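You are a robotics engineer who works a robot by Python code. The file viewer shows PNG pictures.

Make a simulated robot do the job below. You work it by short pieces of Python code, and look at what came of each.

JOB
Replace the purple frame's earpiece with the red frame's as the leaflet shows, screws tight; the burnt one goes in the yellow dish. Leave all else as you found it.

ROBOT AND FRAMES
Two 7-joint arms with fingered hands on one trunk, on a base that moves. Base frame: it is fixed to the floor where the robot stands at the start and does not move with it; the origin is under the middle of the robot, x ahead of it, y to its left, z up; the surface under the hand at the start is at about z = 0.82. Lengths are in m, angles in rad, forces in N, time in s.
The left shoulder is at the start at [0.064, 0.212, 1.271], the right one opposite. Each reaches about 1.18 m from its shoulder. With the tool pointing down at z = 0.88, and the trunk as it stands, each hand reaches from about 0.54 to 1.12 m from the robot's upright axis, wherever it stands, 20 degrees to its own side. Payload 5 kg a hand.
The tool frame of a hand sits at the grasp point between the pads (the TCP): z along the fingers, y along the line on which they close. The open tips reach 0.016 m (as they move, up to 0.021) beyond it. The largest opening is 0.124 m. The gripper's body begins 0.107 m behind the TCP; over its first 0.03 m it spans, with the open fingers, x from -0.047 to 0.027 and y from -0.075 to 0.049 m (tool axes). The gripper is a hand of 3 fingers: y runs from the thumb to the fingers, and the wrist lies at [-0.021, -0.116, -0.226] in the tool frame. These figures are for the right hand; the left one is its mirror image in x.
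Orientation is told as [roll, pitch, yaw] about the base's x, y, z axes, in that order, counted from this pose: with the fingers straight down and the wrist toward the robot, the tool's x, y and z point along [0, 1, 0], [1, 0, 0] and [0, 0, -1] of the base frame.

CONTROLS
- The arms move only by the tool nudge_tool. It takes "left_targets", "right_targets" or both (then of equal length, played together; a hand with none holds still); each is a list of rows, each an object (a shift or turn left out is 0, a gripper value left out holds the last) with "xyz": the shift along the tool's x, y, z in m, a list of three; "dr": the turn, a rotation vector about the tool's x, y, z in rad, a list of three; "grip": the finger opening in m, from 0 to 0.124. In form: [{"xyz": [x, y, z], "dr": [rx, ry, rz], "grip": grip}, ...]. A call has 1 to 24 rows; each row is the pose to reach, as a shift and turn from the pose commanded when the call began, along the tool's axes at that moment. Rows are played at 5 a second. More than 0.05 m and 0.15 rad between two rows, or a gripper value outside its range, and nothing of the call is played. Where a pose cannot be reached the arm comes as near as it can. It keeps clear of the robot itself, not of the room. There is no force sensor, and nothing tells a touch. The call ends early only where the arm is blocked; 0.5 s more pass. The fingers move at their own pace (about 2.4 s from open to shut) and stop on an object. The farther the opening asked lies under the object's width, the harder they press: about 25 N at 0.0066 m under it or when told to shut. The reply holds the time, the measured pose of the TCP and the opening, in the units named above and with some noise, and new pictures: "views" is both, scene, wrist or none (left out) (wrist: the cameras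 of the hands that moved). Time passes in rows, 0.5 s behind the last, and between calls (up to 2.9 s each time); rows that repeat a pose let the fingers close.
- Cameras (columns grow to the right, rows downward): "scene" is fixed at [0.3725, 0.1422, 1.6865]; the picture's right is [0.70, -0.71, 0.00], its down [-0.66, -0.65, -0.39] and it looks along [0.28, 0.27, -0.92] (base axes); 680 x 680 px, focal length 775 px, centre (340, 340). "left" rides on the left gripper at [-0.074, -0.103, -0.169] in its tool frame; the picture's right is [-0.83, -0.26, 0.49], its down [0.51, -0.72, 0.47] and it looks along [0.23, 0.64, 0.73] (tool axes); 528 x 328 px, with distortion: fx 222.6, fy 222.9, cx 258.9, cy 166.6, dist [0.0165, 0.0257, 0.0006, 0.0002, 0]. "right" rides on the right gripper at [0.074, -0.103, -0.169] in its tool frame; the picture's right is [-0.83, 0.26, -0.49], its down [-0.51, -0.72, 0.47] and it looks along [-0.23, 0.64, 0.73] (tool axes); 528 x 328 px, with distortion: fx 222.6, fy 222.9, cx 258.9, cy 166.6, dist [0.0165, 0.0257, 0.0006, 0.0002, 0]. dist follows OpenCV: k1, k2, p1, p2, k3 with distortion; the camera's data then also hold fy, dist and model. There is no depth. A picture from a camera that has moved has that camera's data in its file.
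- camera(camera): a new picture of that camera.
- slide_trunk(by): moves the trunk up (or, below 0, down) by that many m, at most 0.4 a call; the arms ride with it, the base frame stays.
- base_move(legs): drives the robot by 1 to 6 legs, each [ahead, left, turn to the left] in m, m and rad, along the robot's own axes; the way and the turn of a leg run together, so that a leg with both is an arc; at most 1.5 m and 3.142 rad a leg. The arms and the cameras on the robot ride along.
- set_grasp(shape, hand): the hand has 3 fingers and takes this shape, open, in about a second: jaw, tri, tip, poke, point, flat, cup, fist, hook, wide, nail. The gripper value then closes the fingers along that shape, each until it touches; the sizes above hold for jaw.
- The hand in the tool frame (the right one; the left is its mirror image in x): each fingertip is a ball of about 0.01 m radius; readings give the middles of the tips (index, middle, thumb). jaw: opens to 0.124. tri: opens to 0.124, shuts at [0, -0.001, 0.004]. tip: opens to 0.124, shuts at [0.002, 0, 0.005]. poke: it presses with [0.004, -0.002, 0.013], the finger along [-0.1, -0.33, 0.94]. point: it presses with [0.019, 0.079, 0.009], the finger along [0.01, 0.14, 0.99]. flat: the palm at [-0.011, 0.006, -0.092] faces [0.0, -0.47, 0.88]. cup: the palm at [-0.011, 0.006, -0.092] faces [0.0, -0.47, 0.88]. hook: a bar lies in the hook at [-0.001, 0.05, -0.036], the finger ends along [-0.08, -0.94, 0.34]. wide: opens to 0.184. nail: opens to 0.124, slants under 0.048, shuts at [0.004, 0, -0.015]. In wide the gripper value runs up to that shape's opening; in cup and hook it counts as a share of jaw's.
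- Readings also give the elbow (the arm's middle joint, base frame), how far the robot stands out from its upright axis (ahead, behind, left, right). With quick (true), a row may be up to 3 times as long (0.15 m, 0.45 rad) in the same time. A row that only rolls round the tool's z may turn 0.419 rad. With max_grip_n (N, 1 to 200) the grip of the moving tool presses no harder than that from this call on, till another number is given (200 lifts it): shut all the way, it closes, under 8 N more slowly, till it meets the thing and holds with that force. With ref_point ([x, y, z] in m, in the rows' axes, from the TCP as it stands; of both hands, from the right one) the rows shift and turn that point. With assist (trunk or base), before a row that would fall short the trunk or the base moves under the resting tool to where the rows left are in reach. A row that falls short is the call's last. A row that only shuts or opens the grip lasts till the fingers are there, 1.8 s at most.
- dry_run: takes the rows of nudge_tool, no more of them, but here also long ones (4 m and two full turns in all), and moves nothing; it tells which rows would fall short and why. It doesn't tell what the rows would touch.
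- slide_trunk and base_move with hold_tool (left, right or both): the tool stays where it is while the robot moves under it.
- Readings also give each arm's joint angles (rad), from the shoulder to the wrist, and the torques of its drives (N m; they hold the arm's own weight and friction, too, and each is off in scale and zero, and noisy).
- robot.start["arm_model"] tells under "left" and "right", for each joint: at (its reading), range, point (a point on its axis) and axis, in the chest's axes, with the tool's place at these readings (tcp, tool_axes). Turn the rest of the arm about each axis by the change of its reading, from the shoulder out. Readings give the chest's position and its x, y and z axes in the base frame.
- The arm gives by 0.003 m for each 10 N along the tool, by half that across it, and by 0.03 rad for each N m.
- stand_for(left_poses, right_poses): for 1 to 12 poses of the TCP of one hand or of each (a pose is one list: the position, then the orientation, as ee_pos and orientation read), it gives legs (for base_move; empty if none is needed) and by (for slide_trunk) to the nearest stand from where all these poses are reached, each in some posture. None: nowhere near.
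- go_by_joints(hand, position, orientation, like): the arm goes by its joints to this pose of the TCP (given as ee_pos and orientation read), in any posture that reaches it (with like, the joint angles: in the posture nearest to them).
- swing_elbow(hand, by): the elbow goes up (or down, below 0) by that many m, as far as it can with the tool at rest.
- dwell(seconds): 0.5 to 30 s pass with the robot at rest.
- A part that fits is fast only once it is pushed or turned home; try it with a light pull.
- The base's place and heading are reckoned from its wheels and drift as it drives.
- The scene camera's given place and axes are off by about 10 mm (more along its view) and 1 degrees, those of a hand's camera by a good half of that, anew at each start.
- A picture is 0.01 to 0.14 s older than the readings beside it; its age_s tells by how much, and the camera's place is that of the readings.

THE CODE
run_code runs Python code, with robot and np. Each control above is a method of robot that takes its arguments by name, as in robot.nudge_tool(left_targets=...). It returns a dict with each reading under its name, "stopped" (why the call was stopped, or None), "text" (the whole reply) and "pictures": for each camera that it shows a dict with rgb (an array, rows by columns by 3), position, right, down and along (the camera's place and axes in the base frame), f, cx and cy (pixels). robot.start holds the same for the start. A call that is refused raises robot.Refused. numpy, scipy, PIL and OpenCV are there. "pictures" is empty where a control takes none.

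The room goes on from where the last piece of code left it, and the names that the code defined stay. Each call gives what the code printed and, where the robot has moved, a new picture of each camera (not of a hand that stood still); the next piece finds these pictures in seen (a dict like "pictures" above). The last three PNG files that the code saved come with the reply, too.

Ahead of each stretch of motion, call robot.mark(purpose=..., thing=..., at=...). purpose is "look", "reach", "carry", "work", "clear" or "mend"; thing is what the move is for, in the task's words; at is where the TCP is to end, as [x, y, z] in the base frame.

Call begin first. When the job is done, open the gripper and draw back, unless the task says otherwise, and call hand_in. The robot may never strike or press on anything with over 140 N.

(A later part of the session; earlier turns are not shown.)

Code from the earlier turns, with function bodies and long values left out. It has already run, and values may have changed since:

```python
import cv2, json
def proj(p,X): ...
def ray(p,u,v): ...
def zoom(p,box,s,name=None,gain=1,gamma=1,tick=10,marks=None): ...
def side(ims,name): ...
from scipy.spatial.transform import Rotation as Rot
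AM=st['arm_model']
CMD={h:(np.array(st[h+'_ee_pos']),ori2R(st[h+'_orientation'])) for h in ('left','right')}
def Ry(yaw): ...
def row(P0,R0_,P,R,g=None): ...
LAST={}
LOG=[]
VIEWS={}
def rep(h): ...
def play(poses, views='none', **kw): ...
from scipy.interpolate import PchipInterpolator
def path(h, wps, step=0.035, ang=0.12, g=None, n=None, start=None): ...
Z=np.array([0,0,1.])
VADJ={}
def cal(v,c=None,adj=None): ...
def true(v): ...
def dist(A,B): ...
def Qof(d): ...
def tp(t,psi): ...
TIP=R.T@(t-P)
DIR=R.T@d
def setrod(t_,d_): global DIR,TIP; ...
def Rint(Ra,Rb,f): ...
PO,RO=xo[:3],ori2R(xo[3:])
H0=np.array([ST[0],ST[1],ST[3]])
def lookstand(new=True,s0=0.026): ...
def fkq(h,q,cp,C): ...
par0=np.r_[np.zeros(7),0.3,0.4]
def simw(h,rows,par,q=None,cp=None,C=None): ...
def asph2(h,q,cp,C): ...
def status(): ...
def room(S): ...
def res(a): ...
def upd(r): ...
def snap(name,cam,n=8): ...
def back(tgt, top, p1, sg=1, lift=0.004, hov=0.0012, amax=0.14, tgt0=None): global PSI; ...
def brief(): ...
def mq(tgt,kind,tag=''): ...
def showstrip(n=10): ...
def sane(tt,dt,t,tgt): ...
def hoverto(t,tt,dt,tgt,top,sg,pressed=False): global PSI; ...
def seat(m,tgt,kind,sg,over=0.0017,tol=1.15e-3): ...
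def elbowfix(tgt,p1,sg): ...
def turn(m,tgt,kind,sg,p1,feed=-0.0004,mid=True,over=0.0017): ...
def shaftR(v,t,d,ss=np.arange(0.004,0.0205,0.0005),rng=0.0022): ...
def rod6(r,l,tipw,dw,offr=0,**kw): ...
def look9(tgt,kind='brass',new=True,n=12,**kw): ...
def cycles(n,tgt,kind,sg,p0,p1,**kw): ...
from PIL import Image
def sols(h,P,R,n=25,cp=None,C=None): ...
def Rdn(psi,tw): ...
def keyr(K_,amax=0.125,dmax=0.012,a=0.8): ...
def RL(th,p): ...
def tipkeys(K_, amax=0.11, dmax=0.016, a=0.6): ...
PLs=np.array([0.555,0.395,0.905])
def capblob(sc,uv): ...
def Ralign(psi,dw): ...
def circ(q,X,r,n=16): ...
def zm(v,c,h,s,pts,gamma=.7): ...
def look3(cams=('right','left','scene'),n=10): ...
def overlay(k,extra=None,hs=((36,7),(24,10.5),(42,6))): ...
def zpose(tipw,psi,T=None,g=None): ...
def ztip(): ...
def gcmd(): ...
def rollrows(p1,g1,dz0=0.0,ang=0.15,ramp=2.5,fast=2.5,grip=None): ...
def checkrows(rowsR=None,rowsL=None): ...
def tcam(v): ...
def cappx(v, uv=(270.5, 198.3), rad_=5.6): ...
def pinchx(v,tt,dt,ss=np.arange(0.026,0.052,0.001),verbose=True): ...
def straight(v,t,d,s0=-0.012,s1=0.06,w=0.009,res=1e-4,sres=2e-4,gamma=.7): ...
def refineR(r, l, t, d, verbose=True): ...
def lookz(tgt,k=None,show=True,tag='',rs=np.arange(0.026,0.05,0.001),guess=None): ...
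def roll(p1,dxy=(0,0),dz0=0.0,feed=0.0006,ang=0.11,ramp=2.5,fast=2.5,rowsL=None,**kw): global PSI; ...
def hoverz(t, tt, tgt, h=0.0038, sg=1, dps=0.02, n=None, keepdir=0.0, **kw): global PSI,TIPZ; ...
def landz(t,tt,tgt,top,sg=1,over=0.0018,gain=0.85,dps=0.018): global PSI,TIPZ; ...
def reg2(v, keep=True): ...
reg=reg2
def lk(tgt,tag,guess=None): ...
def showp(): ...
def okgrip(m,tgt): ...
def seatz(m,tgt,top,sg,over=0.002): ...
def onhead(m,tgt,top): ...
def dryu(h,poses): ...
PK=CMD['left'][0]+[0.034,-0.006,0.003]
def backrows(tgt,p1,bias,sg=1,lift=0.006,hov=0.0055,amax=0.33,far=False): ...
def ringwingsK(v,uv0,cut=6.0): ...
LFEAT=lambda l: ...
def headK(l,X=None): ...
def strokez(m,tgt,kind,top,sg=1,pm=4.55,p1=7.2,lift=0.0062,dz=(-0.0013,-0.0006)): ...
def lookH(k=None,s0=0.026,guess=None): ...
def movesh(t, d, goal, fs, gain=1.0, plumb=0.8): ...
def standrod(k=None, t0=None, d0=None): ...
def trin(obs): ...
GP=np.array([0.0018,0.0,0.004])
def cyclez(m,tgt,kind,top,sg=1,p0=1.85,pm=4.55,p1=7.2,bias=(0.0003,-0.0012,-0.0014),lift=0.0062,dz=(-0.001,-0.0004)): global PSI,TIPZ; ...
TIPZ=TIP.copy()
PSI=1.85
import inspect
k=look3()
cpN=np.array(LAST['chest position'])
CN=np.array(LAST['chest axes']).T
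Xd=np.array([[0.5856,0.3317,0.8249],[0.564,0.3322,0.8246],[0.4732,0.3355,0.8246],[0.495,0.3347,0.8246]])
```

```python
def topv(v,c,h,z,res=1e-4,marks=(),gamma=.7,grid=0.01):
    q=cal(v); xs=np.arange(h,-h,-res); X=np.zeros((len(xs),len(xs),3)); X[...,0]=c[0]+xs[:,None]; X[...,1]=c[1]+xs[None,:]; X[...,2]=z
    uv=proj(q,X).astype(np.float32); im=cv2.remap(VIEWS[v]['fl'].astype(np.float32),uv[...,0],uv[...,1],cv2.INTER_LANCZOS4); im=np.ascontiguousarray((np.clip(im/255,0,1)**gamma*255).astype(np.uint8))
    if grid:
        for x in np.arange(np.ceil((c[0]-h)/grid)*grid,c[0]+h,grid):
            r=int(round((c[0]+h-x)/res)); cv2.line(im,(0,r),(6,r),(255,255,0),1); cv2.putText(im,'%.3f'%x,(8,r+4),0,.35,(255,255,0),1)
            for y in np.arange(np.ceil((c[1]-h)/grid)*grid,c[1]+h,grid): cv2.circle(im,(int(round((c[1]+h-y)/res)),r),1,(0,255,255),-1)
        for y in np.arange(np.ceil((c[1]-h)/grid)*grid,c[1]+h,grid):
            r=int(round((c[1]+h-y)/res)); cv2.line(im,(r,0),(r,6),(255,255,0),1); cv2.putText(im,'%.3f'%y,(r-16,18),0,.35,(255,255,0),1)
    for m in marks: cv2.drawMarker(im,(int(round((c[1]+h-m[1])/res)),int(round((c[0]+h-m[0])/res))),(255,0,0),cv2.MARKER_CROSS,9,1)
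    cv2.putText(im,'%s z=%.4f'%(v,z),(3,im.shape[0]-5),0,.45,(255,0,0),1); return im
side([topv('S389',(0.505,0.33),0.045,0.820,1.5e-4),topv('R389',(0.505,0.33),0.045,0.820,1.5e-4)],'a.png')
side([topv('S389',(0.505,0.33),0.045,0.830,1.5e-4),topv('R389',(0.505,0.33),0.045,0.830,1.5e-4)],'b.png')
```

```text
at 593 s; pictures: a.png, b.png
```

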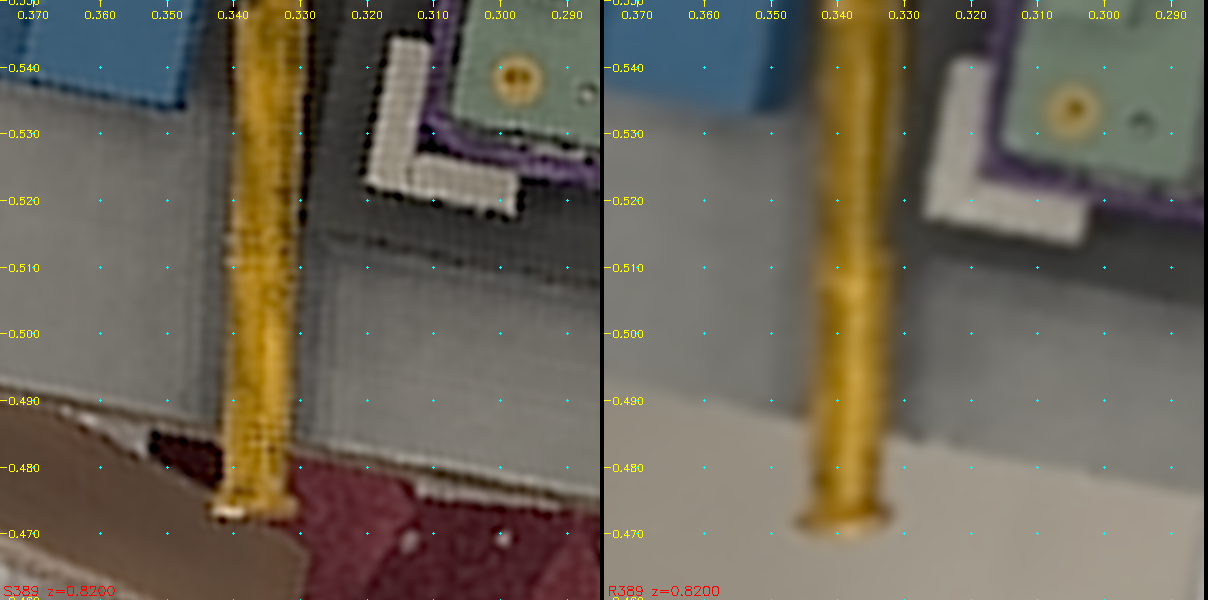

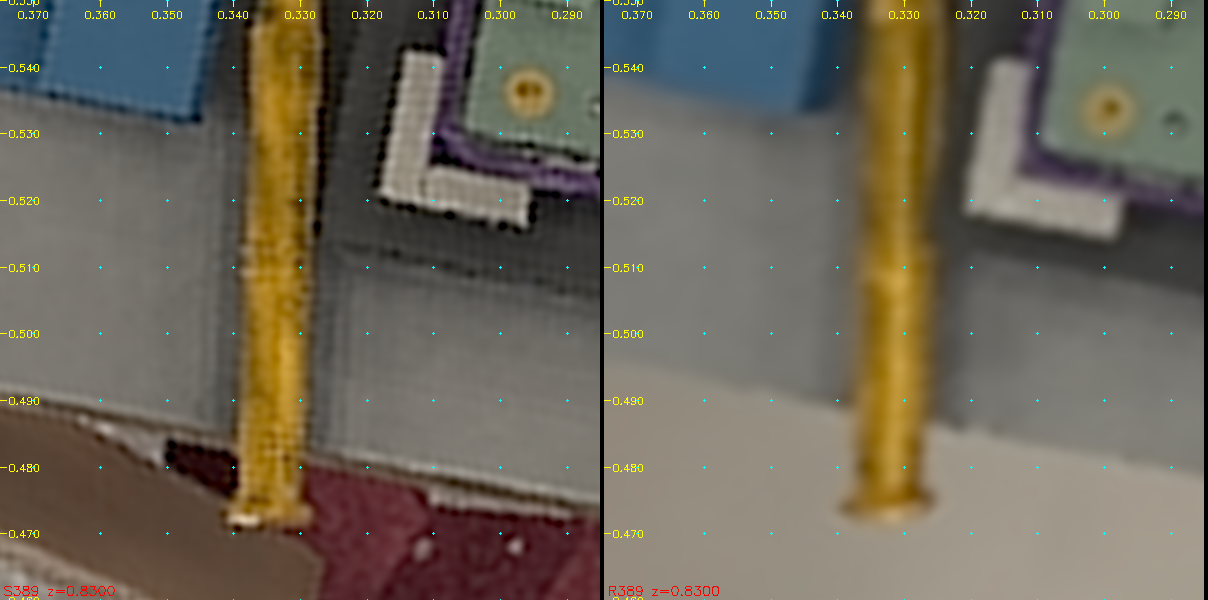

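```python
PD=np.array([0.495,0.3347,0.8246]); psiD=4.60; RD=Ry(psiD); TD=PD-RD@np.array([0.004,-0.001,0]); TD[2]=0.8135
print(TD)
qR=simw('right',[(CMD['right'][0]+(TD-CMD['right'][0])*f,Ry(1.85+(psiD-1.85)*f)) for f in np.linspace(0,1,24)],par0); print(np.round(qR[-1],2)); SR=asph2('right',qR[-1,:7],cpN,CN); print(np.round(fkq('right',qR[-1,:7],cpN,CN)[2],3))
for P in [(0.45,0.45,0.88),(0.40,0.45,0.88),(0.36,0.45,0.88),(0.40,0.47,0.84),(0.36,0.42,0.86),(0.42,0.48,0.86),(0.45,0.49,0.875)]:
    rows=path('left',[(np.array(P),RO)]); o=simw('left',rows,par0); SL=asph2('left',o[-1,:7],cpN,CN)
    print(P,'dist %.3f'%dist(SR,SL),np.min([room(asph2('left',x[:7],cpN,CN)) for x in o],0),np.round(o[-1],2),dryu('left',rows))
```

```text
[0.4909 0.3342 0.8135]
[ 1.9  -0.4  -2.01  1.11 -1.42  1.81  0.07  1.21  0.02]
[[ 0.012 -0.098  1.266]
 [ 0.013 -0.182  1.266]
 [ 0.144 -0.125  1.253]
 [ 0.435  0.037  1.207]
 [ 0.479  0.166  1.155]
 [ 0.494  0.442  1.038]
 [ 0.49   0.409  0.994]]
(0.45, 0.45, 0.88) dist 0.034 [0.017 0.586 0.023 0.06  0.783] [-0.3   0.63  0.29  2.04  0.39  0.47  0.51  0.96  0.  ] every row is in reach
(0.4, 0.45, 0.88) dist 0.068 [0.026 0.586 0.026 0.064 0.783] [-0.43  0.6   0.34  2.09  0.38  0.54  0.52  0.99  0.  ] every row is in reach
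(0.36, 0.45, 0.88) dist 0.101 [0.033 0.586 0.027 0.067 0.783] [-0.52  0.58  0.37  2.11  0.37  0.6   0.52  1.01  0.  ] every row is in reach
(0.4, 0.47, 0.84) dist 0.099 [0.006 0.586 0.01  0.048 0.743] [-0.39  0.62  0.29  1.97  0.37  0.62  0.53  0.98  0.  ] every row is in reach
(0.36, 0.42, 0.86) dist 0.108 [0.048 0.586 0.02  0.067 0.763] [-0.49  0.54  0.3   2.11  0.35  0.59  0.47  0.99  0.  ] every row is in reach
(0.42, 0.48, 0.86) dist 0.074 [-0.007  0.586  0.016  0.051  0.763] [-0.37  0.65  0.32  1.99  0.39  0.58  0.54  0.98  0.  ] every row is in reach
(0.45, 0.49, 0.875) dist 0.050 [-0.022  0.586  0.02   0.053  0.778] [-0.31  0.68  0.32  1.97  0.41  0.53  0.56  0.98  0.  ] every row is in reach
at 593 s; pictures: scene
```

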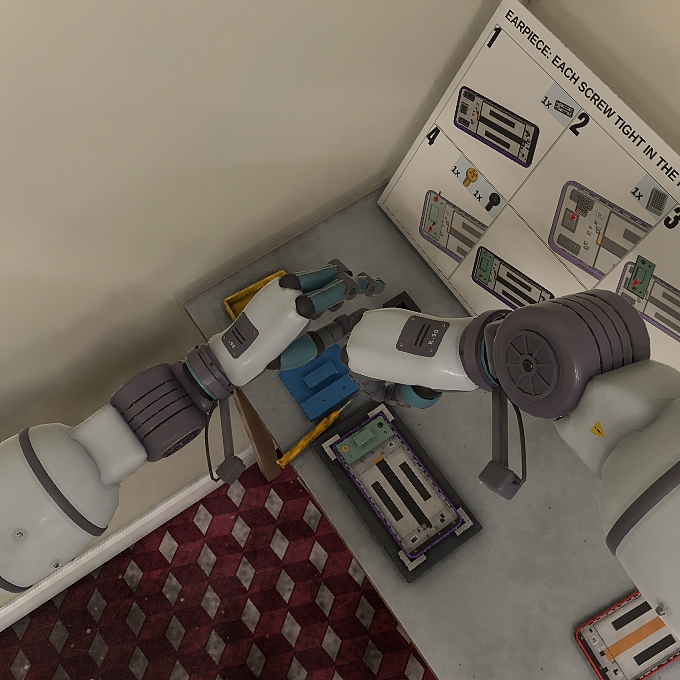

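```python
print(np.round(AM['right']['range'],2))
for psi in (4.60,1.46):
    R_=Ry(psi); T=PD-R_@np.array([0.004,-0.001,0]); T[2]=0.8135
    rows=[(CMD['right'][0]+(T+[0,0,0.06]-CMD['right'][0])*f,Ry(1.85+(psi-1.85)*f)) for f in np.linspace(0.1,1,12)]+[(T+[0,0,z],R_) for z in(0.04,0.02,0)]
    o=simw('right',rows,par0); print(psi,np.round(o[-4],2),np.round(o[-1],2),dryu('right',rows))
    SR=asph2('right',o[-1,:7],cpN,CN)
    for P in [PLs,(0.50,0.43,0.89),(0.45,0.45,0.88),(0.40,0.45,0.88)]:
        ol=simw('left',path('left',[(np.array(P),RO)]),par0); print('   ',P,'%.3f'%dist(SR,asph2('left',ol[-1,:7],cpN,CN)))
# handshake cross poses at the stand
for head in (0.6,0.9,1.2,1.57,1.9):
    for tilt in (0,15):
        z=np.array([np.cos(head)*np.cos(np.radians(tilt)),np.sin(head)*np.cos(np.radians(tilt)),-np.sin(np.radians(tilt))]); y=np.cross(z,Z); y/=np.linalg.norm(y); R_=np.c_[np.cross(y,z),y,z]; T=H0+[0,0,0.0905-0.036]-R_@np.array([0.004,0,-0.01])
        rows=[(CMD['right'][0]+(T-CMD['right'][0])*f+[0,0,0.1*np.sin(np.pi*f)],Rint(CMD['right'][1],R_,f)) for f in np.linspace(0.05,1,20)]
        o=simw('right',rows,par0); S=asph2('right',o[-1,:7],cpN,CN); print(head,tilt,np.round(o[-1],2),room(S),np.round(fkq('right',o[-1,:7],cpN,CN)[2][5],3))
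for i,l in enumerate(LOG):
    if 'right_ee_pos' in l and 345<l['t']<420 and l['right_ee_pos'][0]>0.65: print(i,l['t'],l['right_ee_pos'],l['right_orientation'],l['right_finger_gap'],l['right_joint angles'],l['right_elbow'],'L',l['left_ee_pos'])
```

```text
[[-1.15  2.97]
 [-0.4   2.57]
 [-2.57  2.57]
 [ 0.03  2.51]
 [-2.86  2.86]
 [-2.01  2.01]
 [-3.    3.  ]]
4.6 [ 2.   -0.4  -1.96  1.17 -1.36  1.86  0.09  1.25  0.  ] [ 1.9  -0.4  -2.01  1.11 -1.42  1.81  0.07  1.21  0.02] every row is in reach
    [0.555 0.395 0.905] -0.036
    (0.5, 0.43, 0.89) -0.004
    (0.45, 0.45, 0.88) 0.034
    (0.4, 0.45, 0.88) 0.068
1.46 [ 2.44 -0.2  -2.43  1.71 -0.91  0.01  3.    1.44  0.  ] [ 2.35 -0.25 -2.49  1.66 -0.77 -0.05  2.83  1.39  0.  ] every row is in reach
    [0.555 0.395 0.905] -0.005
    (0.5, 0.43, 0.89) 0.025
    (0.45, 0.45, 0.88) 0.064
    (0.4, 0.45, 0.88) 0.097
0.6 0 [ 1.06 -0.13 -1.26  1.34 -0.99 -1.31  3.    0.89  0.05] [0.132 0.18  0.02  0.111 0.808] [0.449 0.331 0.901]
0.6 15 [ 1.38 -0.08 -1.56  1.43 -0.41 -1.58  3.    0.99  0.01] [0.132 0.202 0.072 0.129 0.891] [0.45  0.332 0.958]
0.9 0 [ 1.05  0.01 -1.22  1.47 -0.91 -0.98  3.    0.88  0.01] [0.145 0.125 0.01  0.128 0.798] [0.468 0.261 0.901]
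0.9 15 [ 1.43  0.07 -1.59  1.56 -0.38 -1.27  2.98  1.    0.  ] [0.145 0.148 0.066 0.132 0.891] [0.468 0.261 0.958]
1.2 0 [ 1.    0.07 -1.08  1.5  -0.8  -0.54  2.86  0.87  0.  ] [0.158 0.089 0.003 0.134 0.784] [0.506 0.199 0.901]
1.2 15 [ 1.44  0.18 -1.56  1.59 -0.35 -0.89  2.91  1.01  0.  ] [0.158 0.107 0.066 0.137 0.891] [0.507 0.199 0.958]
1.57 0 [ 1.12  0.16 -1.11  1.42 -0.42 -0.11  2.67  0.91  0.  ] [0.157 0.057 0.005 0.143 0.822] [0.577 0.142 0.901]
1.57 15 [ 1.49  0.26 -1.54  1.51 -0.26 -0.38  2.81  1.03  0.  ] [0.156 0.099 0.066 0.146 0.891] [0.577 0.143 0.958]
1.9 0 [ 1.33  0.19 -1.31  1.22 -0.23  0.28  2.69  0.98  0.  ] [0.147 0.082 0.009 0.152 0.834] [0.653 0.116 0.901]
1.9 15 [ 1.58  0.24 -1.6   1.32 -0.22  0.1   2.81  1.07  0.  ] [0.146 0.135 0.066 0.155 0.891] [0.652 0.117 0.958]
166 367.9 [0.6987, 0.3599, 0.975] [-1.218, -0.03, 2.267] 0.0009 [1.869, 0.251, -1.806, 1.541, 0.091, 0.051, 0.009] [0.4819, -0.2658, 1.1937] L [0.5574, 0.3938, 0.9061]
167 369.5 [0.6978, 0.3642, 0.9457] [-1.222, -0.028, 2.265] 0.0009 [1.813, 0.241, -1.792, 1.51, 0.066, 0.058, -0.017] [0.4781, -0.2587, 1.1679] L [0.5572, 0.3936, 0.9063]
168 370.4 [0.6961, 0.3634, 0.9368] [-1.218, -0.031, 2.264] 0.0009 [1.792, 0.241, -1.787, 1.501, 0.058, 0.061, -0.028] [0.4708, -0.2603, 1.158] L [0.5572, 0.3936, 0.9061]
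169 371.4 [0.6981, 0.3645, 0.9234] [-1.22, -0.03, 2.266] 0.0007 [1.77, 0.236, -1.78, 1.484, 0.049, 0.072, -0.04] [0.4724, -0.2575, 1.1486] L [0.557, 0.3936, 0.9062]
170 372.3 [0.6978, 0.3634, 0.9225] [-1.22, -0.03, 2.266] 0.1185 [1.768, 0.236, -1.78, 1.482, 0.047, 0.072, -0.04] [0.4711, -0.2589, 1.1459] L [0.5572, 0.3936, 0.9064]
171 373.2 [0.6978, 0.3633, 0.9225] [-1.218, -0.029, 2.263] 0.1165 [1.768, 0.237, -1.78, 1.482, 0.047, 0.072, -0.04] [0.4711, -0.2589, 1.1459] L [0.5572, 0.3936, 0.9063]
172 376.8 [0.6988, 0.3594, 0.9588] [0.02, 0.022, 1.804] 0.027 [2.302, -0.295, -2.496, 0.906, 0.103, 0.867, 1.731] [0.4543, -0.0186, 1.3682] L [0.5572, 0.3937, 0.9061]
173 378.0 [0.6957, 0.3595, 0.9332] [0.019, 0.022, 1.804] 0.0175 [2.222, -0.262, -2.402, 0.894, -0.063, 0.845, 1.789] [0.4644, -0.0323, 1.3391] L [0.5571, 0.3933, 0.906]
174 379.3 [0.6961, 0.3591, 0.9338] [0.019, 0.022, 1.804] 0.0069 [2.225, -0.255, -2.382, 0.897, -0.089, 0.845, 1.803] [0.4651, -0.036, 1.3401] L [0.5572, 0.3936, 0.9062]
at 593 s; pictures: scene
```

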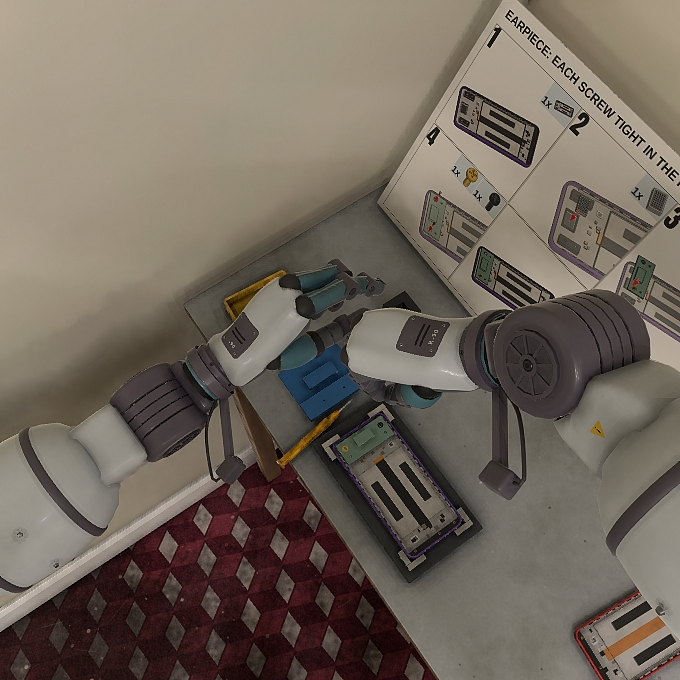

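```python
PLr=np.array([0.40,0.45,0.88]); N=24
rowsL=path('left',[(PLr,RO)],n=13); rowsL=rowsL+[rowsL[-1]]*(N-len(rowsL))
P0,R0_=CMD['right']; Th=TD+[0,0,0.07]; rowsR=[]
Q0=Ry(1.85).T@R0_
for i in range(1,N+1):
    u=i/N; e=0.6*u+0.4*(3*u*u-2*u**3); v=np.clip((u-0.15)/0.85,0,1); e2=3*v*v-2*v**3
    rowsR.append((P0+(Th-P0)*e2,Ry(1.85+(psiD-1.85)*e)@Rint(Q0,np.eye(3),e),None))
checkrows(rowsR,rowsL); print(dryu('right',rowsR[3::4]))
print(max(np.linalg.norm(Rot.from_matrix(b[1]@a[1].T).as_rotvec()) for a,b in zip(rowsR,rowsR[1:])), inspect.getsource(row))
```

```text
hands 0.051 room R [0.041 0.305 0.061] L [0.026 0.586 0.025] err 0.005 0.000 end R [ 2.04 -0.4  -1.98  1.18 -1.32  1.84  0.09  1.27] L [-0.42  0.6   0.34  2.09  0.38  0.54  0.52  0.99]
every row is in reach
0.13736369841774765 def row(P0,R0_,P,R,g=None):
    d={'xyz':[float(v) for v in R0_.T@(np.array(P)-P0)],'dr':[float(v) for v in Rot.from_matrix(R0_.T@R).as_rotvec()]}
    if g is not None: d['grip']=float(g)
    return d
at 593 s; pictures: scene
```

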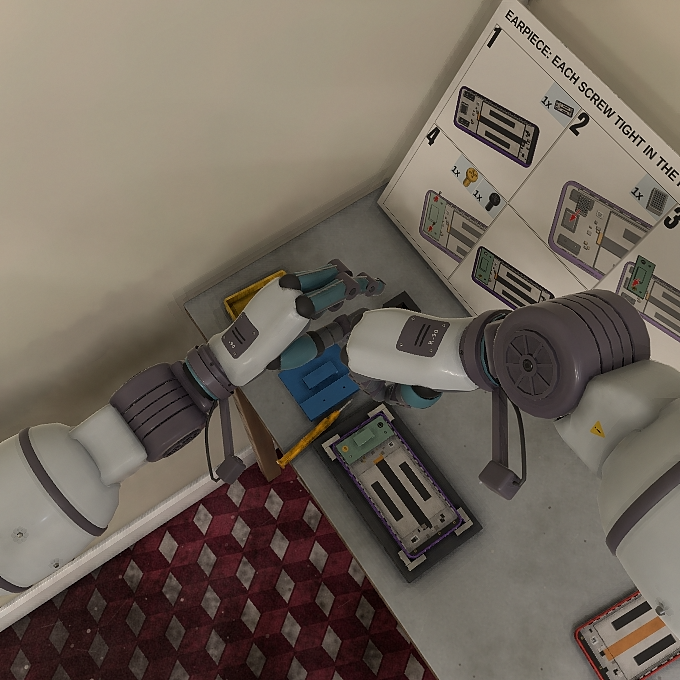

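```python
robot.mark(purpose='mend',thing='screwdriver',at=[float(x) for x in TD])
r=play({'right':rowsR,'left':rowsL}); PSI=psiD; rep('right'); rep('left')
if not r['stopped'] and 'short' not in r['text']:
    upd(robot.set_grasp(shape='nail',hand='right')); status(); print(LAST['right_fingertips'])
k=look3(('right','scene','left')); reg('R%d'%k); print(k,np.round((true('R%d'%k)[0]-CMD['right'][0])*1e3,1))
side([zoom(VIEWS['R%d'%k],(120,120,400,328),4,gamma=.7,tick=20,marks=proj(cal('R%d'%k),Xd))],'a.png')
```

```text
right t 598.0 pos [0.4922 0.3316 0.8836] ori [-0.004, 0.0, -1.682] err mm [ 1.3 -2.6  0.1] rot mrad [0. 4. 1.] gap 0.0 elbow [0.4506, 0.0178, 1.2051] 
   q [1.892, -0.353, -1.803, 1.19, -1.527, 1.993, 0.112] tau [36.96, -1.97, 16.46, -0.62, 0.15, 1.74, 0.31] stopped None
left t 598.0 pos [0.4026 0.4472 0.8818] ori [-0.537, -1.135, 0.247] err mm [ 2.6 -2.8  1.8] rot mrad [4. 6. 1.] gap 0.0255 elbow [-0.2577, 0.5218, 0.9857] 
   q [-0.424, 0.599, 0.344, 2.101, 0.379, 0.518, 0.517] tau [-6.17, 14.7, 10.6, 13.84, 0.33, 1.76, 0.11] stopped None
t 598.9 base [-0.0519, 0.0263, 0.003] out [0.652, 0.29, 0.596, 0.296] chest [-0.0058, 0.0301, 1.2722] pitch 0.44 travel [-0.457, 0.106] None
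  left [0.4029, 0.447, 0.8817] [-0.537, -1.135, 0.247] q [-0.424, 0.599, 0.344, 2.101, 0.379, 0.518, 0.517] el [-0.2577, 0.5218, 0.9857] [0.028 0.586 0.128 0.167 0.788]
  right [0.4925, 0.3314, 0.8834] [-0.004, -0.001, -1.686] q [1.892, -0.353, -1.803, 1.19, -1.525, 1.993, 0.113] el [0.4506, 0.0178, 1.2051] [0.046 0.322 0.063 0.123 0.888]
[[0.0001, 0.0636, 0.005], [-0.0129, -0.0042, -0.0578], [0.0005, -0.0675, 0.0038]]
R390 ['brass', 'black', 'pinb', 'pink', 'hole1', 'hole2', 'sp1', 'sp2', 'sp3', 'sp4', 'sp5', 'sp6'] n 12 rms 0.16 [ 2.6  1.2 -2.6  0.3  1.2  3.1]
390 [ 2.9 -1.2 -2.3]
at 604 s; pictures: scene, right, left, a.png
```

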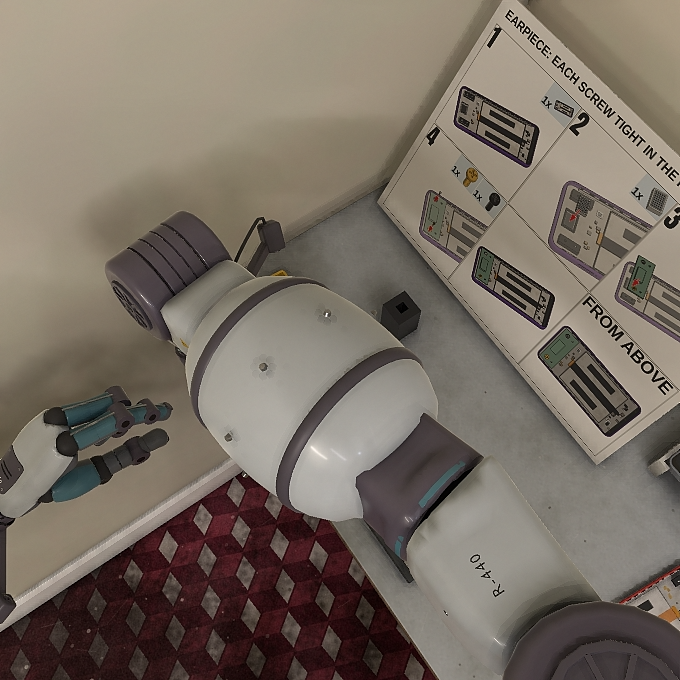

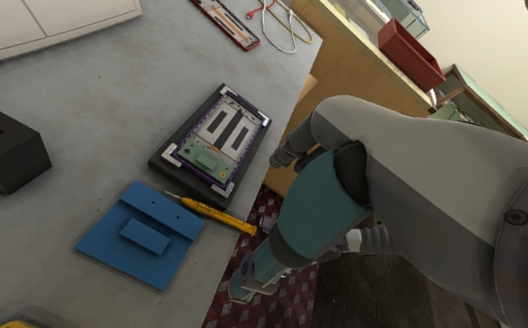

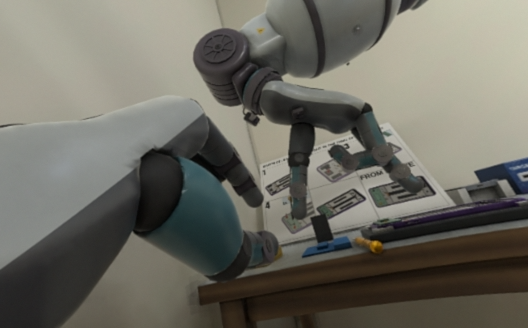

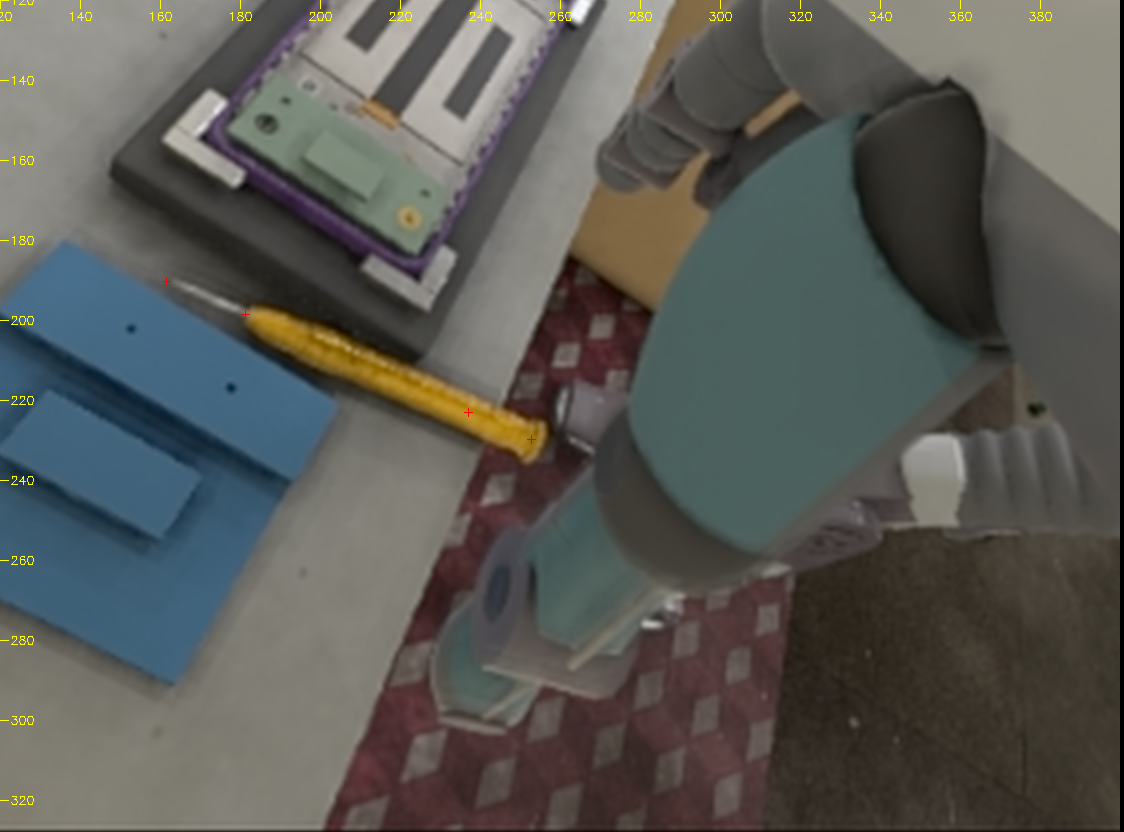

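```python
bias=np.array([0.0029,-0.0012,-0.0023]); P0=CMD['right'][0]; G=np.r_[TD[:2]-bias[:2],0.8265]
rows=[(P0+(G-P0)*f,RD,0.021) for f in (0.03,0.08,0.15,0.24,0.35,0.47,0.6,0.73,0.85,0.95,1.0)]
r=play({'right':rows},max_grip_n=30); rep('right'); print(LAST['right_fingertips'])
k=look3(('right','left')); reg('R%d'%k); P,R=true('R%d'%k); F=[P+R@np.array(LAST['right_fingertips'][i]) for i in(0,2)]; print(k,np.round((P-CMD['right'][0])*1e3,1),np.round(F,4),'mid-rod',np.round(((F[0]+F[1])/2-PD)*1e3,1))
side([zoom(VIEWS['R%d'%k],(180,150,320,260),5,gamma=.7,tick=20,marks=proj(cal('R%d'%k),np.vstack([Xd,F]))),zoom(VIEWS['L%d'%k],(320,180,430,280),5,gamma=.7,tick=20,marks=proj(cal('L%d'%k),np.vstack([Xd,F])))],'a.png')
```

```text
right t 608.5 pos [0.4881 0.3332 0.8262] ori [-0.004, -0.001, -1.684] err mm [ 0.1 -2.2 -0.3] rot mrad [-1.  4. -1.] gap 0.0208 elbow [0.4314, 0.0186, 1.1517] 
   q [1.761, -0.36, -1.791, 1.134, -1.667, 2.0, 0.089] tau [38.1, -5.83, 16.04, 0.76, -0.06, 1.41, 0.3] stopped None
[[0.0044, 0.018, -0.0141], [-0.0129, -0.0042, -0.0578], [0.0038, -0.0212, -0.0175]]
R391 ['brass', 'black', 'pinb', 'pink', 'sp1', 'sp2', 'sp3'] n 7 rms 0.10 [ 2.6  1.6 -2.   3.   1.5  4.3]
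391 [ 2.1 -0.9 -2.3] [[0.4926 0.3161 0.8382]
 [0.4963 0.3551 0.8417]] mid-rod [-0.5  0.9 15.4]
at 608 s; pictures: scene, right, a.png
```

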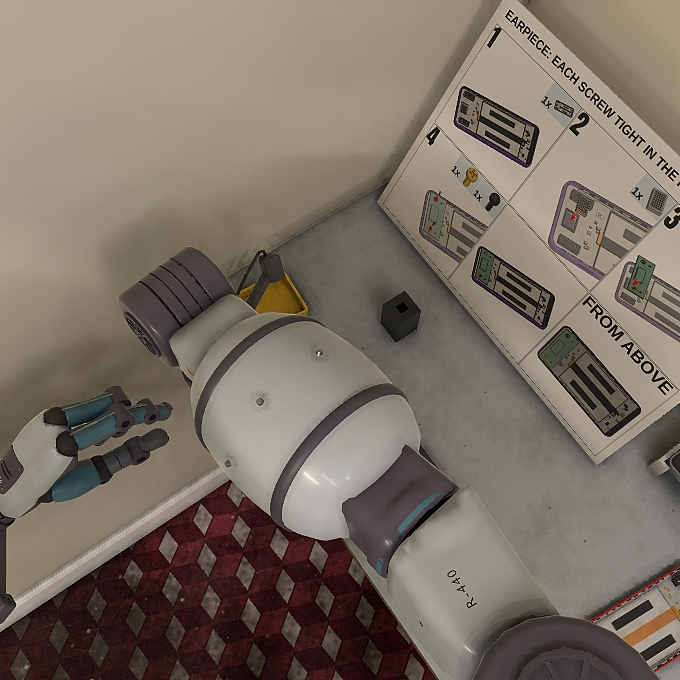

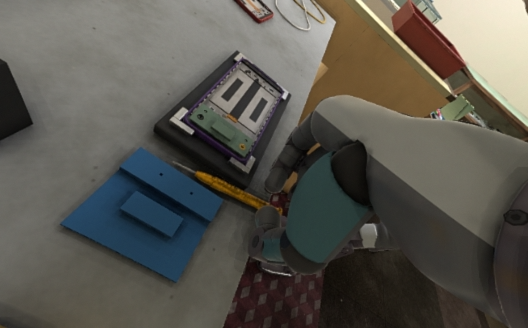

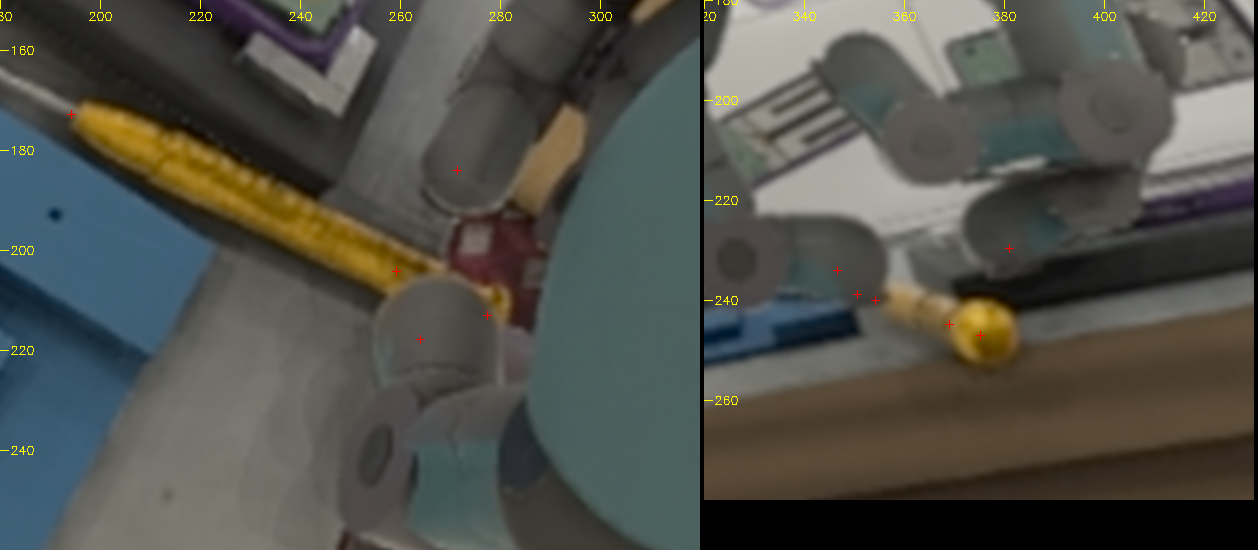

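```python
G=CMD['right'][0].copy(); G[0]+=0.0006; G[1]-=0.0005
r=play({'right':[(np.r_[G[:2],z],RD,None) for z in(0.821,0.8165,0.8145)]}); rep('right'); print(LAST['right_fingertips'])
if not r['stopped']:
    r=play({'right':[(CMD['right'][0],RD,0.0)]},max_grip_n=6); rep('right'); print(LAST['right_fingertips'])
k=look3(('right','left')); reg('R%d'%k); P,R=true('R%d'%k); F=[P+R@np.array(LAST['right_fingertips'][i]) for i in(0,2)]; print(k,np.round((P-CMD['right'][0])*1e3,1),np.round(F,4),'mid-rod',np.round(((F[0]+F[1])/2-PD)*1e3,1))
side([zoom(VIEWS['R%d'%k],(180,140,320,250),5,gamma=.7,tick=20,marks=proj(cal('R%d'%k),np.vstack([Xd,F]))),zoom(VIEWS['L%d'%k],(320,190,430,290),5,gamma=.7,tick=20,marks=proj(cal('L%d'%k),np.vstack([Xd,F])))],'a.png')
```

```text
right t 609.4 pos [0.4891 0.3333 0.8156] ori [-0.004, -0.001, -1.684] err mm [ 0.5 -1.6  1.1] rot mrad [-1.  4. -1.] gap 0.0206 elbow [0.4308, 0.0195, 1.1364] 
   q [1.726, -0.358, -1.777, 1.119, -1.71, 2.009, 0.077] tau [37.32, -7.27, 14.97, 0.52, -0.08, 1.44, 0.46] stopped None
[[0.0042, 0.0194, -0.0152], [-0.0126, -0.0037, -0.0567], [0.0038, -0.0212, -0.0175]]
right t 611.1 pos [0.4892 0.3332 0.8154] ori [-0.004, -0.001, -1.684] err mm [ 0.6 -1.7  0.9] rot mrad [-1.  4. -1.] gap 0.0033 elbow [0.4308, 0.0195, 1.1364] 
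   q [1.726, -0.358, -1.777, 1.119, -1.712, 2.007, 0.077] tau [37.83, -7.67, 13.75, 0.99, 0.08, 1.34, 0.32] stopped None
[[0.006, 0.0102, -0.0151], [-0.013, -0.0057, -0.0624], [0.0024, -0.013, -0.0169]]
R392 ['black', 'pinb', 'pink', 'hole1', 'hole2', 'sp1', 'sp2', 'sp3', 'sp4', 'sp5', 'sp6'] n 11 rms 0.14 [ 2.2  1.2 -3.1 -0.5  0.9  2.8]
392 [ 2.8 -1.2 -2.3] [[0.4964 0.3228 0.8273]
 [0.4954 0.3463 0.8291]] mid-rod [ 0.9 -0.1  3.6]
at 611 s; pictures: scene, right, a.png
```

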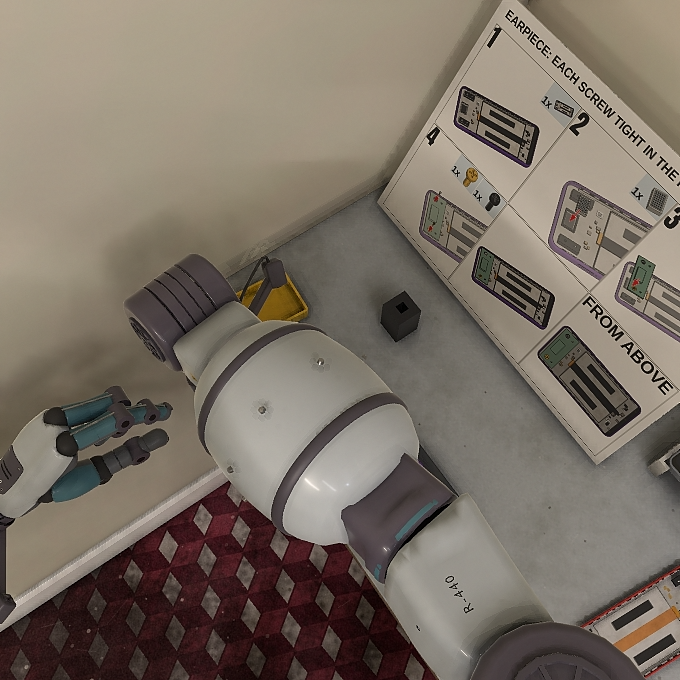

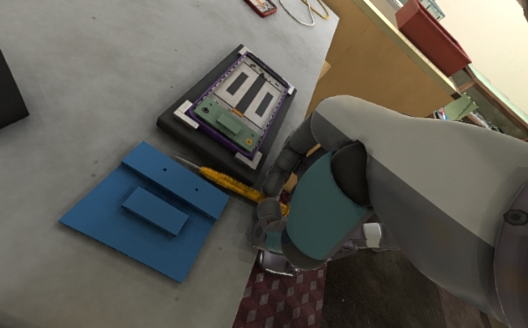

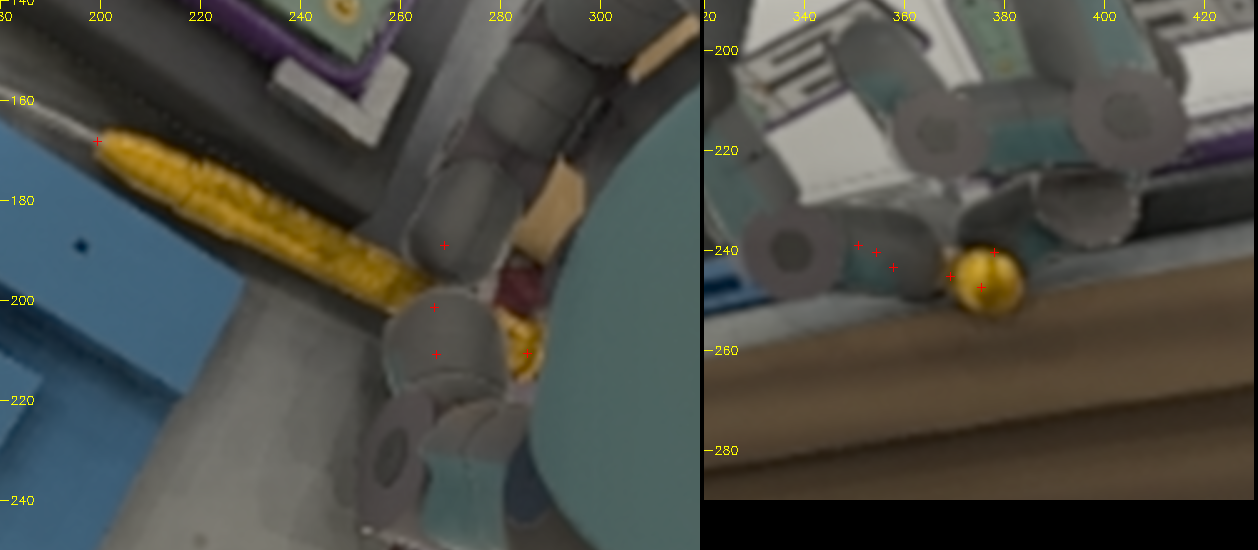

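```python
G=CMD['right'][0].copy()
r=play({'right':[(G+[0,0,z],RD,None) for z in(0.004,0.011,0.019,0.027,0.035,0.043)]}); rep('right'); print(LAST['right_fingertips'])
k=look3(('right','left')); reg('R%d'%k); P,R=true('R%d'%k)
P1,R1=true('R392'); Xt=(Xd-P1)@R1; print(np.round(Xt*1e3,1)); Xn=P+Xt@R.T
side([zoom(VIEWS['R%d'%k],(170,140,320,250),5,gamma=.7,tick=20,marks=proj(cal('R%d'%k),Xn)),zoom(VIEWS['L%d'%k],(320,150,430,260),5,gamma=.7,tick=20,marks=proj(cal('L%d'%k),Xn))],'a.png')
```

```text
right t 612.8 pos [0.4888 0.3336 0.859 ] ori [-0.004, -0.001, -1.684] err mm [ 0.2 -1.3  1.5] rot mrad [-1.  4. -1.] gap 0.0014 elbow [0.4385, 0.0178, 1.1732] 
   q [1.813, -0.353, -1.777, 1.169, -1.614, 2.016, 0.108] tau [38.74, -4.63, 15.86, 1.06, 0.19, 1.7, 0.26] stopped None
[[0.0061, 0.0097, -0.0143], [-0.0126, -0.0046, -0.0708], [0.0024, -0.013, -0.0169]]
R393 ['brass', 'black', 'pinb', 'pink', 'hole1', 'hole2', 'sp1', 'sp2', 'sp3', 'sp4', 'sp5', 'sp6'] n 12 rms 0.13 [ 2.5  0.8 -2.4 -0.   1.9  2.8]
[[ 93.7  -8.5 -13.3]
 [ 72.2  -6.6 -12.8]
 [-18.4   0.2 -12.3]
 [  3.3  -1.4 -12.4]]
at 613 s; pictures: scene, right, a.png
```

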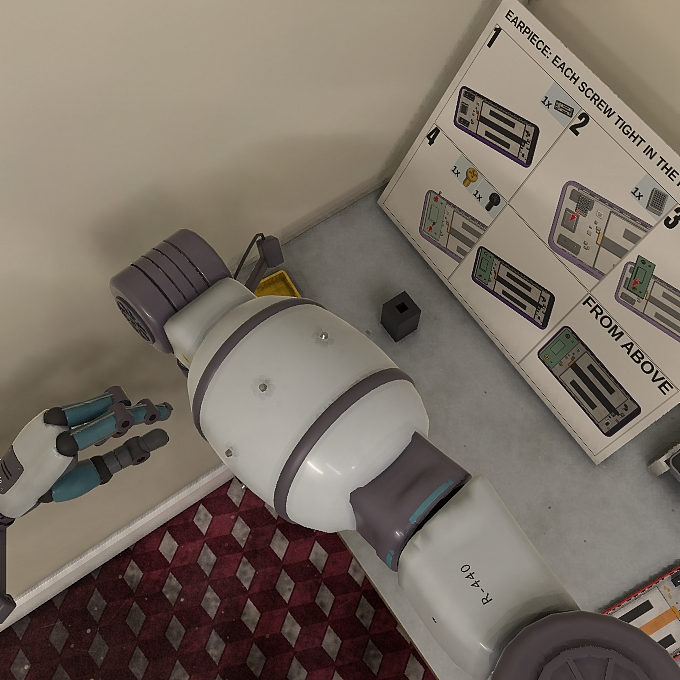

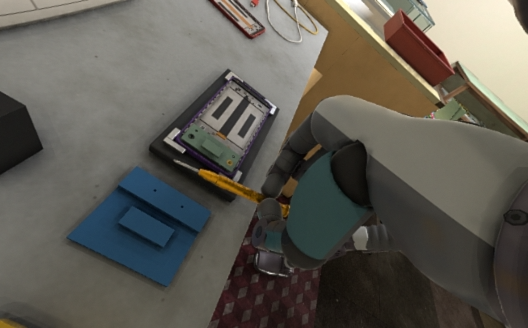

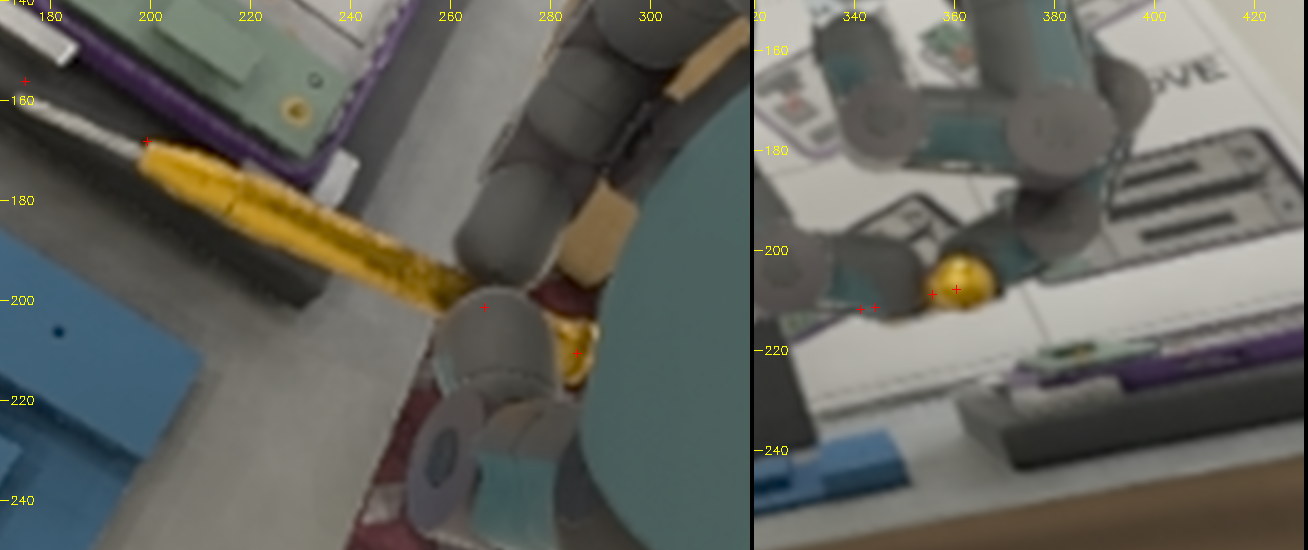

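```python
q=tcam('R393'); 
def onzt(q,uv,z): d=ray(q,*uv); return q['position']+d*(z-q['position'][2])/d[2]
for z in (-0.013,-0.010): print(np.round(onzt(q,(173.8,159.3),z)*1e3,1),np.round(onzt(q,(198,170.5),z)*1e3,1))
setrod((0.0945,-0.011,-0.012),(0.993,-0.11,0.0))
def crosskeys(K_,Q1,amax=0.125,dmax=0.02,a=0.7):
    X=np.array([np.r_[p,y,f*np.pi/2] for p,y,f in K_]); dd=np.maximum(np.hypot(np.diff(X[:,3]),np.diff(X[:,4]))/amax,np.linalg.norm(np.diff(X[:,:3],axis=0),axis=1)/dmax); s=np.r_[0,np.cumsum(dd)]; f=PchipInterpolator(s,X)
    N=int(s[-1]*1.1)+1; u=np.arange(1,N+1)/N; e=a*u+(1-a)*(3*u*u-2*u**3)
    return [(x[:3],Ry(x[3])@Rint(np.eye(3),Q1,x[4]/(np.pi/2)),None) for x in f(e*s[-1])]
psiS=2.35; Pend=tp(H0+[0,0,0.010],psiS)[0]; print(Pend)
rowsR=crosskeys([(CMD['right'][0],psiD,0),((0.525,0.32,0.92),4.1,0.12),((0.60,0.31,0.985),3.2,0.55),(Pend+[-0.02,-0.012,0.012],2.55,0.92),(Pend,psiS,1)],Qof(DIR))
N=len(rowsR); rl=path('left',[(PLs,RO)],n=11); rowsL=[(PLr,RO,None)]*(N-11)+rl
print(N,checkrows(rowsR,rowsL)); print(np.round([x[0]+x[1]@TIP for x in rowsR[::2]],3)); print(dryu('right',rowsR[2::3]))
ins=[tp(H0+[0,0,z],psiS) for z in(0,-0.02,-0.036)]; o=simw('right',rowsR+ins,par0); print(np.round(o[::3],2),room(asph2('right',o[-1,:7],cpN,CN)))
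```

```text
[ 93.2 -11.4 -13. ] [ 72.2  -9.4 -13. ]
[ 93.4  -9.6 -10. ] [ 72.1  -7.6 -10. ]
[0.6997 0.3672 0.9775]
hands 0.065 room R [0.043 0.073 0.045] L [0.026 0.587 0.034] err 0.003 0.000 end R [ 1.3   0.19 -1.12  1.38 -0.76  0.53  0.16  0.97] L [-0.01  0.59  0.15  2.04  0.38  0.25  0.46  0.89]
25 0.06512622760935227
[[0.589 0.325 0.878]
 [0.6   0.302 0.896]
 [0.607 0.28  0.911]
 [0.612 0.261 0.92 ]
 [0.613 0.246 0.926]
 [0.612 0.237 0.928]
 [0.611 0.236 0.926]
 [0.613 0.242 0.919]
 [0.623 0.261 0.91 ]
 [0.638 0.29  0.903]
 [0.657 0.319 0.899]
 [0.675 0.341 0.894]
 [0.693 0.358 0.882]]
every row is in reach
[[ 1.84 -0.35 -1.78  1.14 -1.54  2.01  0.15  1.18  0.  ]
 [ 1.89 -0.33 -1.75  1.03 -1.32  2.    0.26  1.21  0.  ]
 [ 1.91 -0.27 -1.7   0.93 -1.1   1.97  0.38  1.22  0.  ]
 [ 1.89 -0.16 -1.63  0.93 -0.9   1.85  0.49  1.21  0.  ]
 [ 1.83  0.01 -1.53  1.04 -0.76  1.62  0.56  1.18  0.  ]
 [ 1.72  0.16 -1.42  1.18 -0.71  1.33  0.56  1.14  0.  ]
 [ 1.58  0.22 -1.31  1.28 -0.7   1.03  0.46  1.08  0.  ]
 [ 1.44  0.23 -1.21  1.35 -0.72  0.76  0.32  1.02  0.  ]
 [ 1.3   0.19 -1.12  1.38 -0.76  0.53  0.16  0.97  0.  ]
 [ 1.24  0.16 -1.1   1.31 -0.76  0.59  0.07  0.95  0.  ]] [0.145 0.072 0.002 0.132 0.827]
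at 613 s; pictures: scene
```

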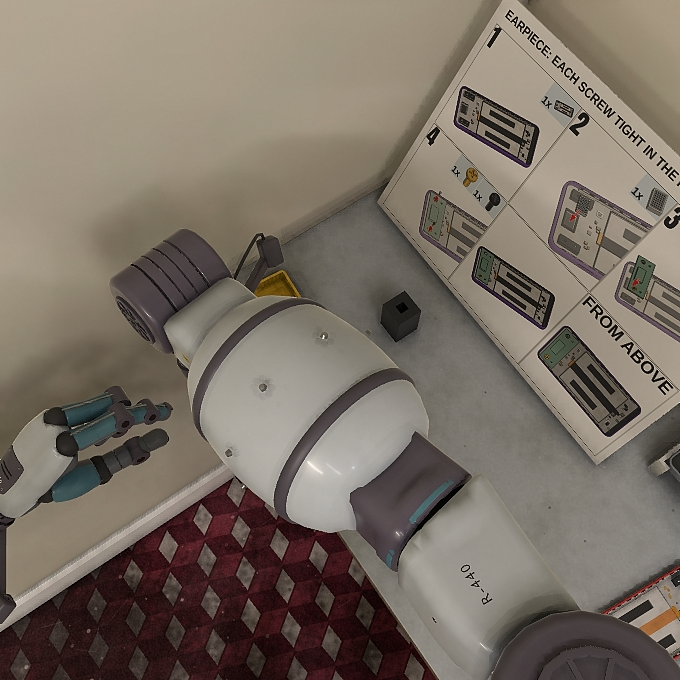

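```python
setrod((0.0935,-0.0105,-0.0115),(0.987,-0.105,0.115))
Pend=tp(H0+[0,0,0.011],psiS)[0]
rowsR=crosskeys([(CMD['right'][0],psiD,0),((0.525,0.32,0.92),4.1,0.12),((0.60,0.31,0.985),3.2,0.55),(Pend+[-0.02,-0.012,0.012],2.55,0.92),(Pend,psiS,1)],Qof(DIR),amax=0.13)
N=len(rowsR); rl=path('left',[(PLs,RO)],n=11); rowsL=[(PLr,RO,None)]*(N-11)+rl
print(N); dmin=checkrows(rowsR,rowsL); mx=max(np.linalg.norm(Rot.from_matrix(b[1]@a[1].T).as_rotvec()) for a,b in zip(rowsR,rowsR[1:])); print(mx)
if N<=24 and dmin>0.04 and mx<0.149:
    robot.mark(purpose='mend',thing='screwdriver',at=[float(x) for x in Pend])
    r=play({'right':rowsR,'left':rowsL}); PSI=psiS; rep('right'); status()
    DIRr=np.array([0.993,-0.105,0.0]); D0=DIR.copy(); DIR=DIRr
    t,d,tt,dt=lookstand(); DIR=D0
```

```text
24
hands 0.069 room R [0.043 0.093 0.046] L [0.026 0.587 0.034] err 0.003 0.000 end R [ 1.39  0.2  -1.21  1.38 -0.83  0.49  0.36  1.  ] L [-0.01  0.59  0.15  2.04  0.38  0.25  0.46  0.89]
0.1305907155466692
right t 618.6 pos [0.7079 0.374  0.9749] ori [-1.45, -0.11, 2.446] err mm [ 1.7 -1.1 -0.6] rot mrad [-1.  7.  3.] gap 0.0013 elbow [0.4067, -0.2407, 0.9955] 
   q [1.379, 0.192, -1.185, 1.372, -0.864, 0.506, 0.384] tau [43.49, -3.97, 16.73, 9.21, 1.09, -0.24, 0.33] stopped None
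t 618.6 base [-0.0519, 0.0263, 0.003] out [0.794, 0.26, 0.565, 0.36] chest [-0.0056, 0.0297, 1.2732] pitch 0.44 travel [-0.457, 0.106] None
  left [0.558, 0.393, 0.9052] [-0.537, -1.135, 0.247] q [-0.002, 0.586, 0.148, 2.044, 0.374, 0.229, 0.454] el [-0.1254, 0.5104, 0.8898] [0.056 0.586 0.039 0.083 0.807]
  right [0.7079, 0.374, 0.9749] [-1.45, -0.11, 2.446] q [1.379, 0.192, -1.185, 1.372, -0.864, 0.506, 0.384] el [0.4067, -0.2407, 0.9955] [0.137 0.092 0.069 0.176 0.894]
R394 60 rms 0.14 [ 2.3  1.7 -1.9  0.3 -0.1 -0. ]
L394 46 rms 0.33 [ 0.1  1.3  0.6 -0.  -0.2  0.2]
R394 ang 83 tip [0.6968 0.3617 0.8812] left cone +0.80 lean [-0.073 -0.061] in tool [93.5 -9.1 -7.9] twist 1.4 ytilt -5.3 at x=0 [ -0.4 -10.2]
tip-hole [4.25 4.18 8.91] shoulder-hole [ 6.5   6.08 39.77] cmd [-0.  0. 11.]
at 619 s; pictures: scene, right, left, a.png
```

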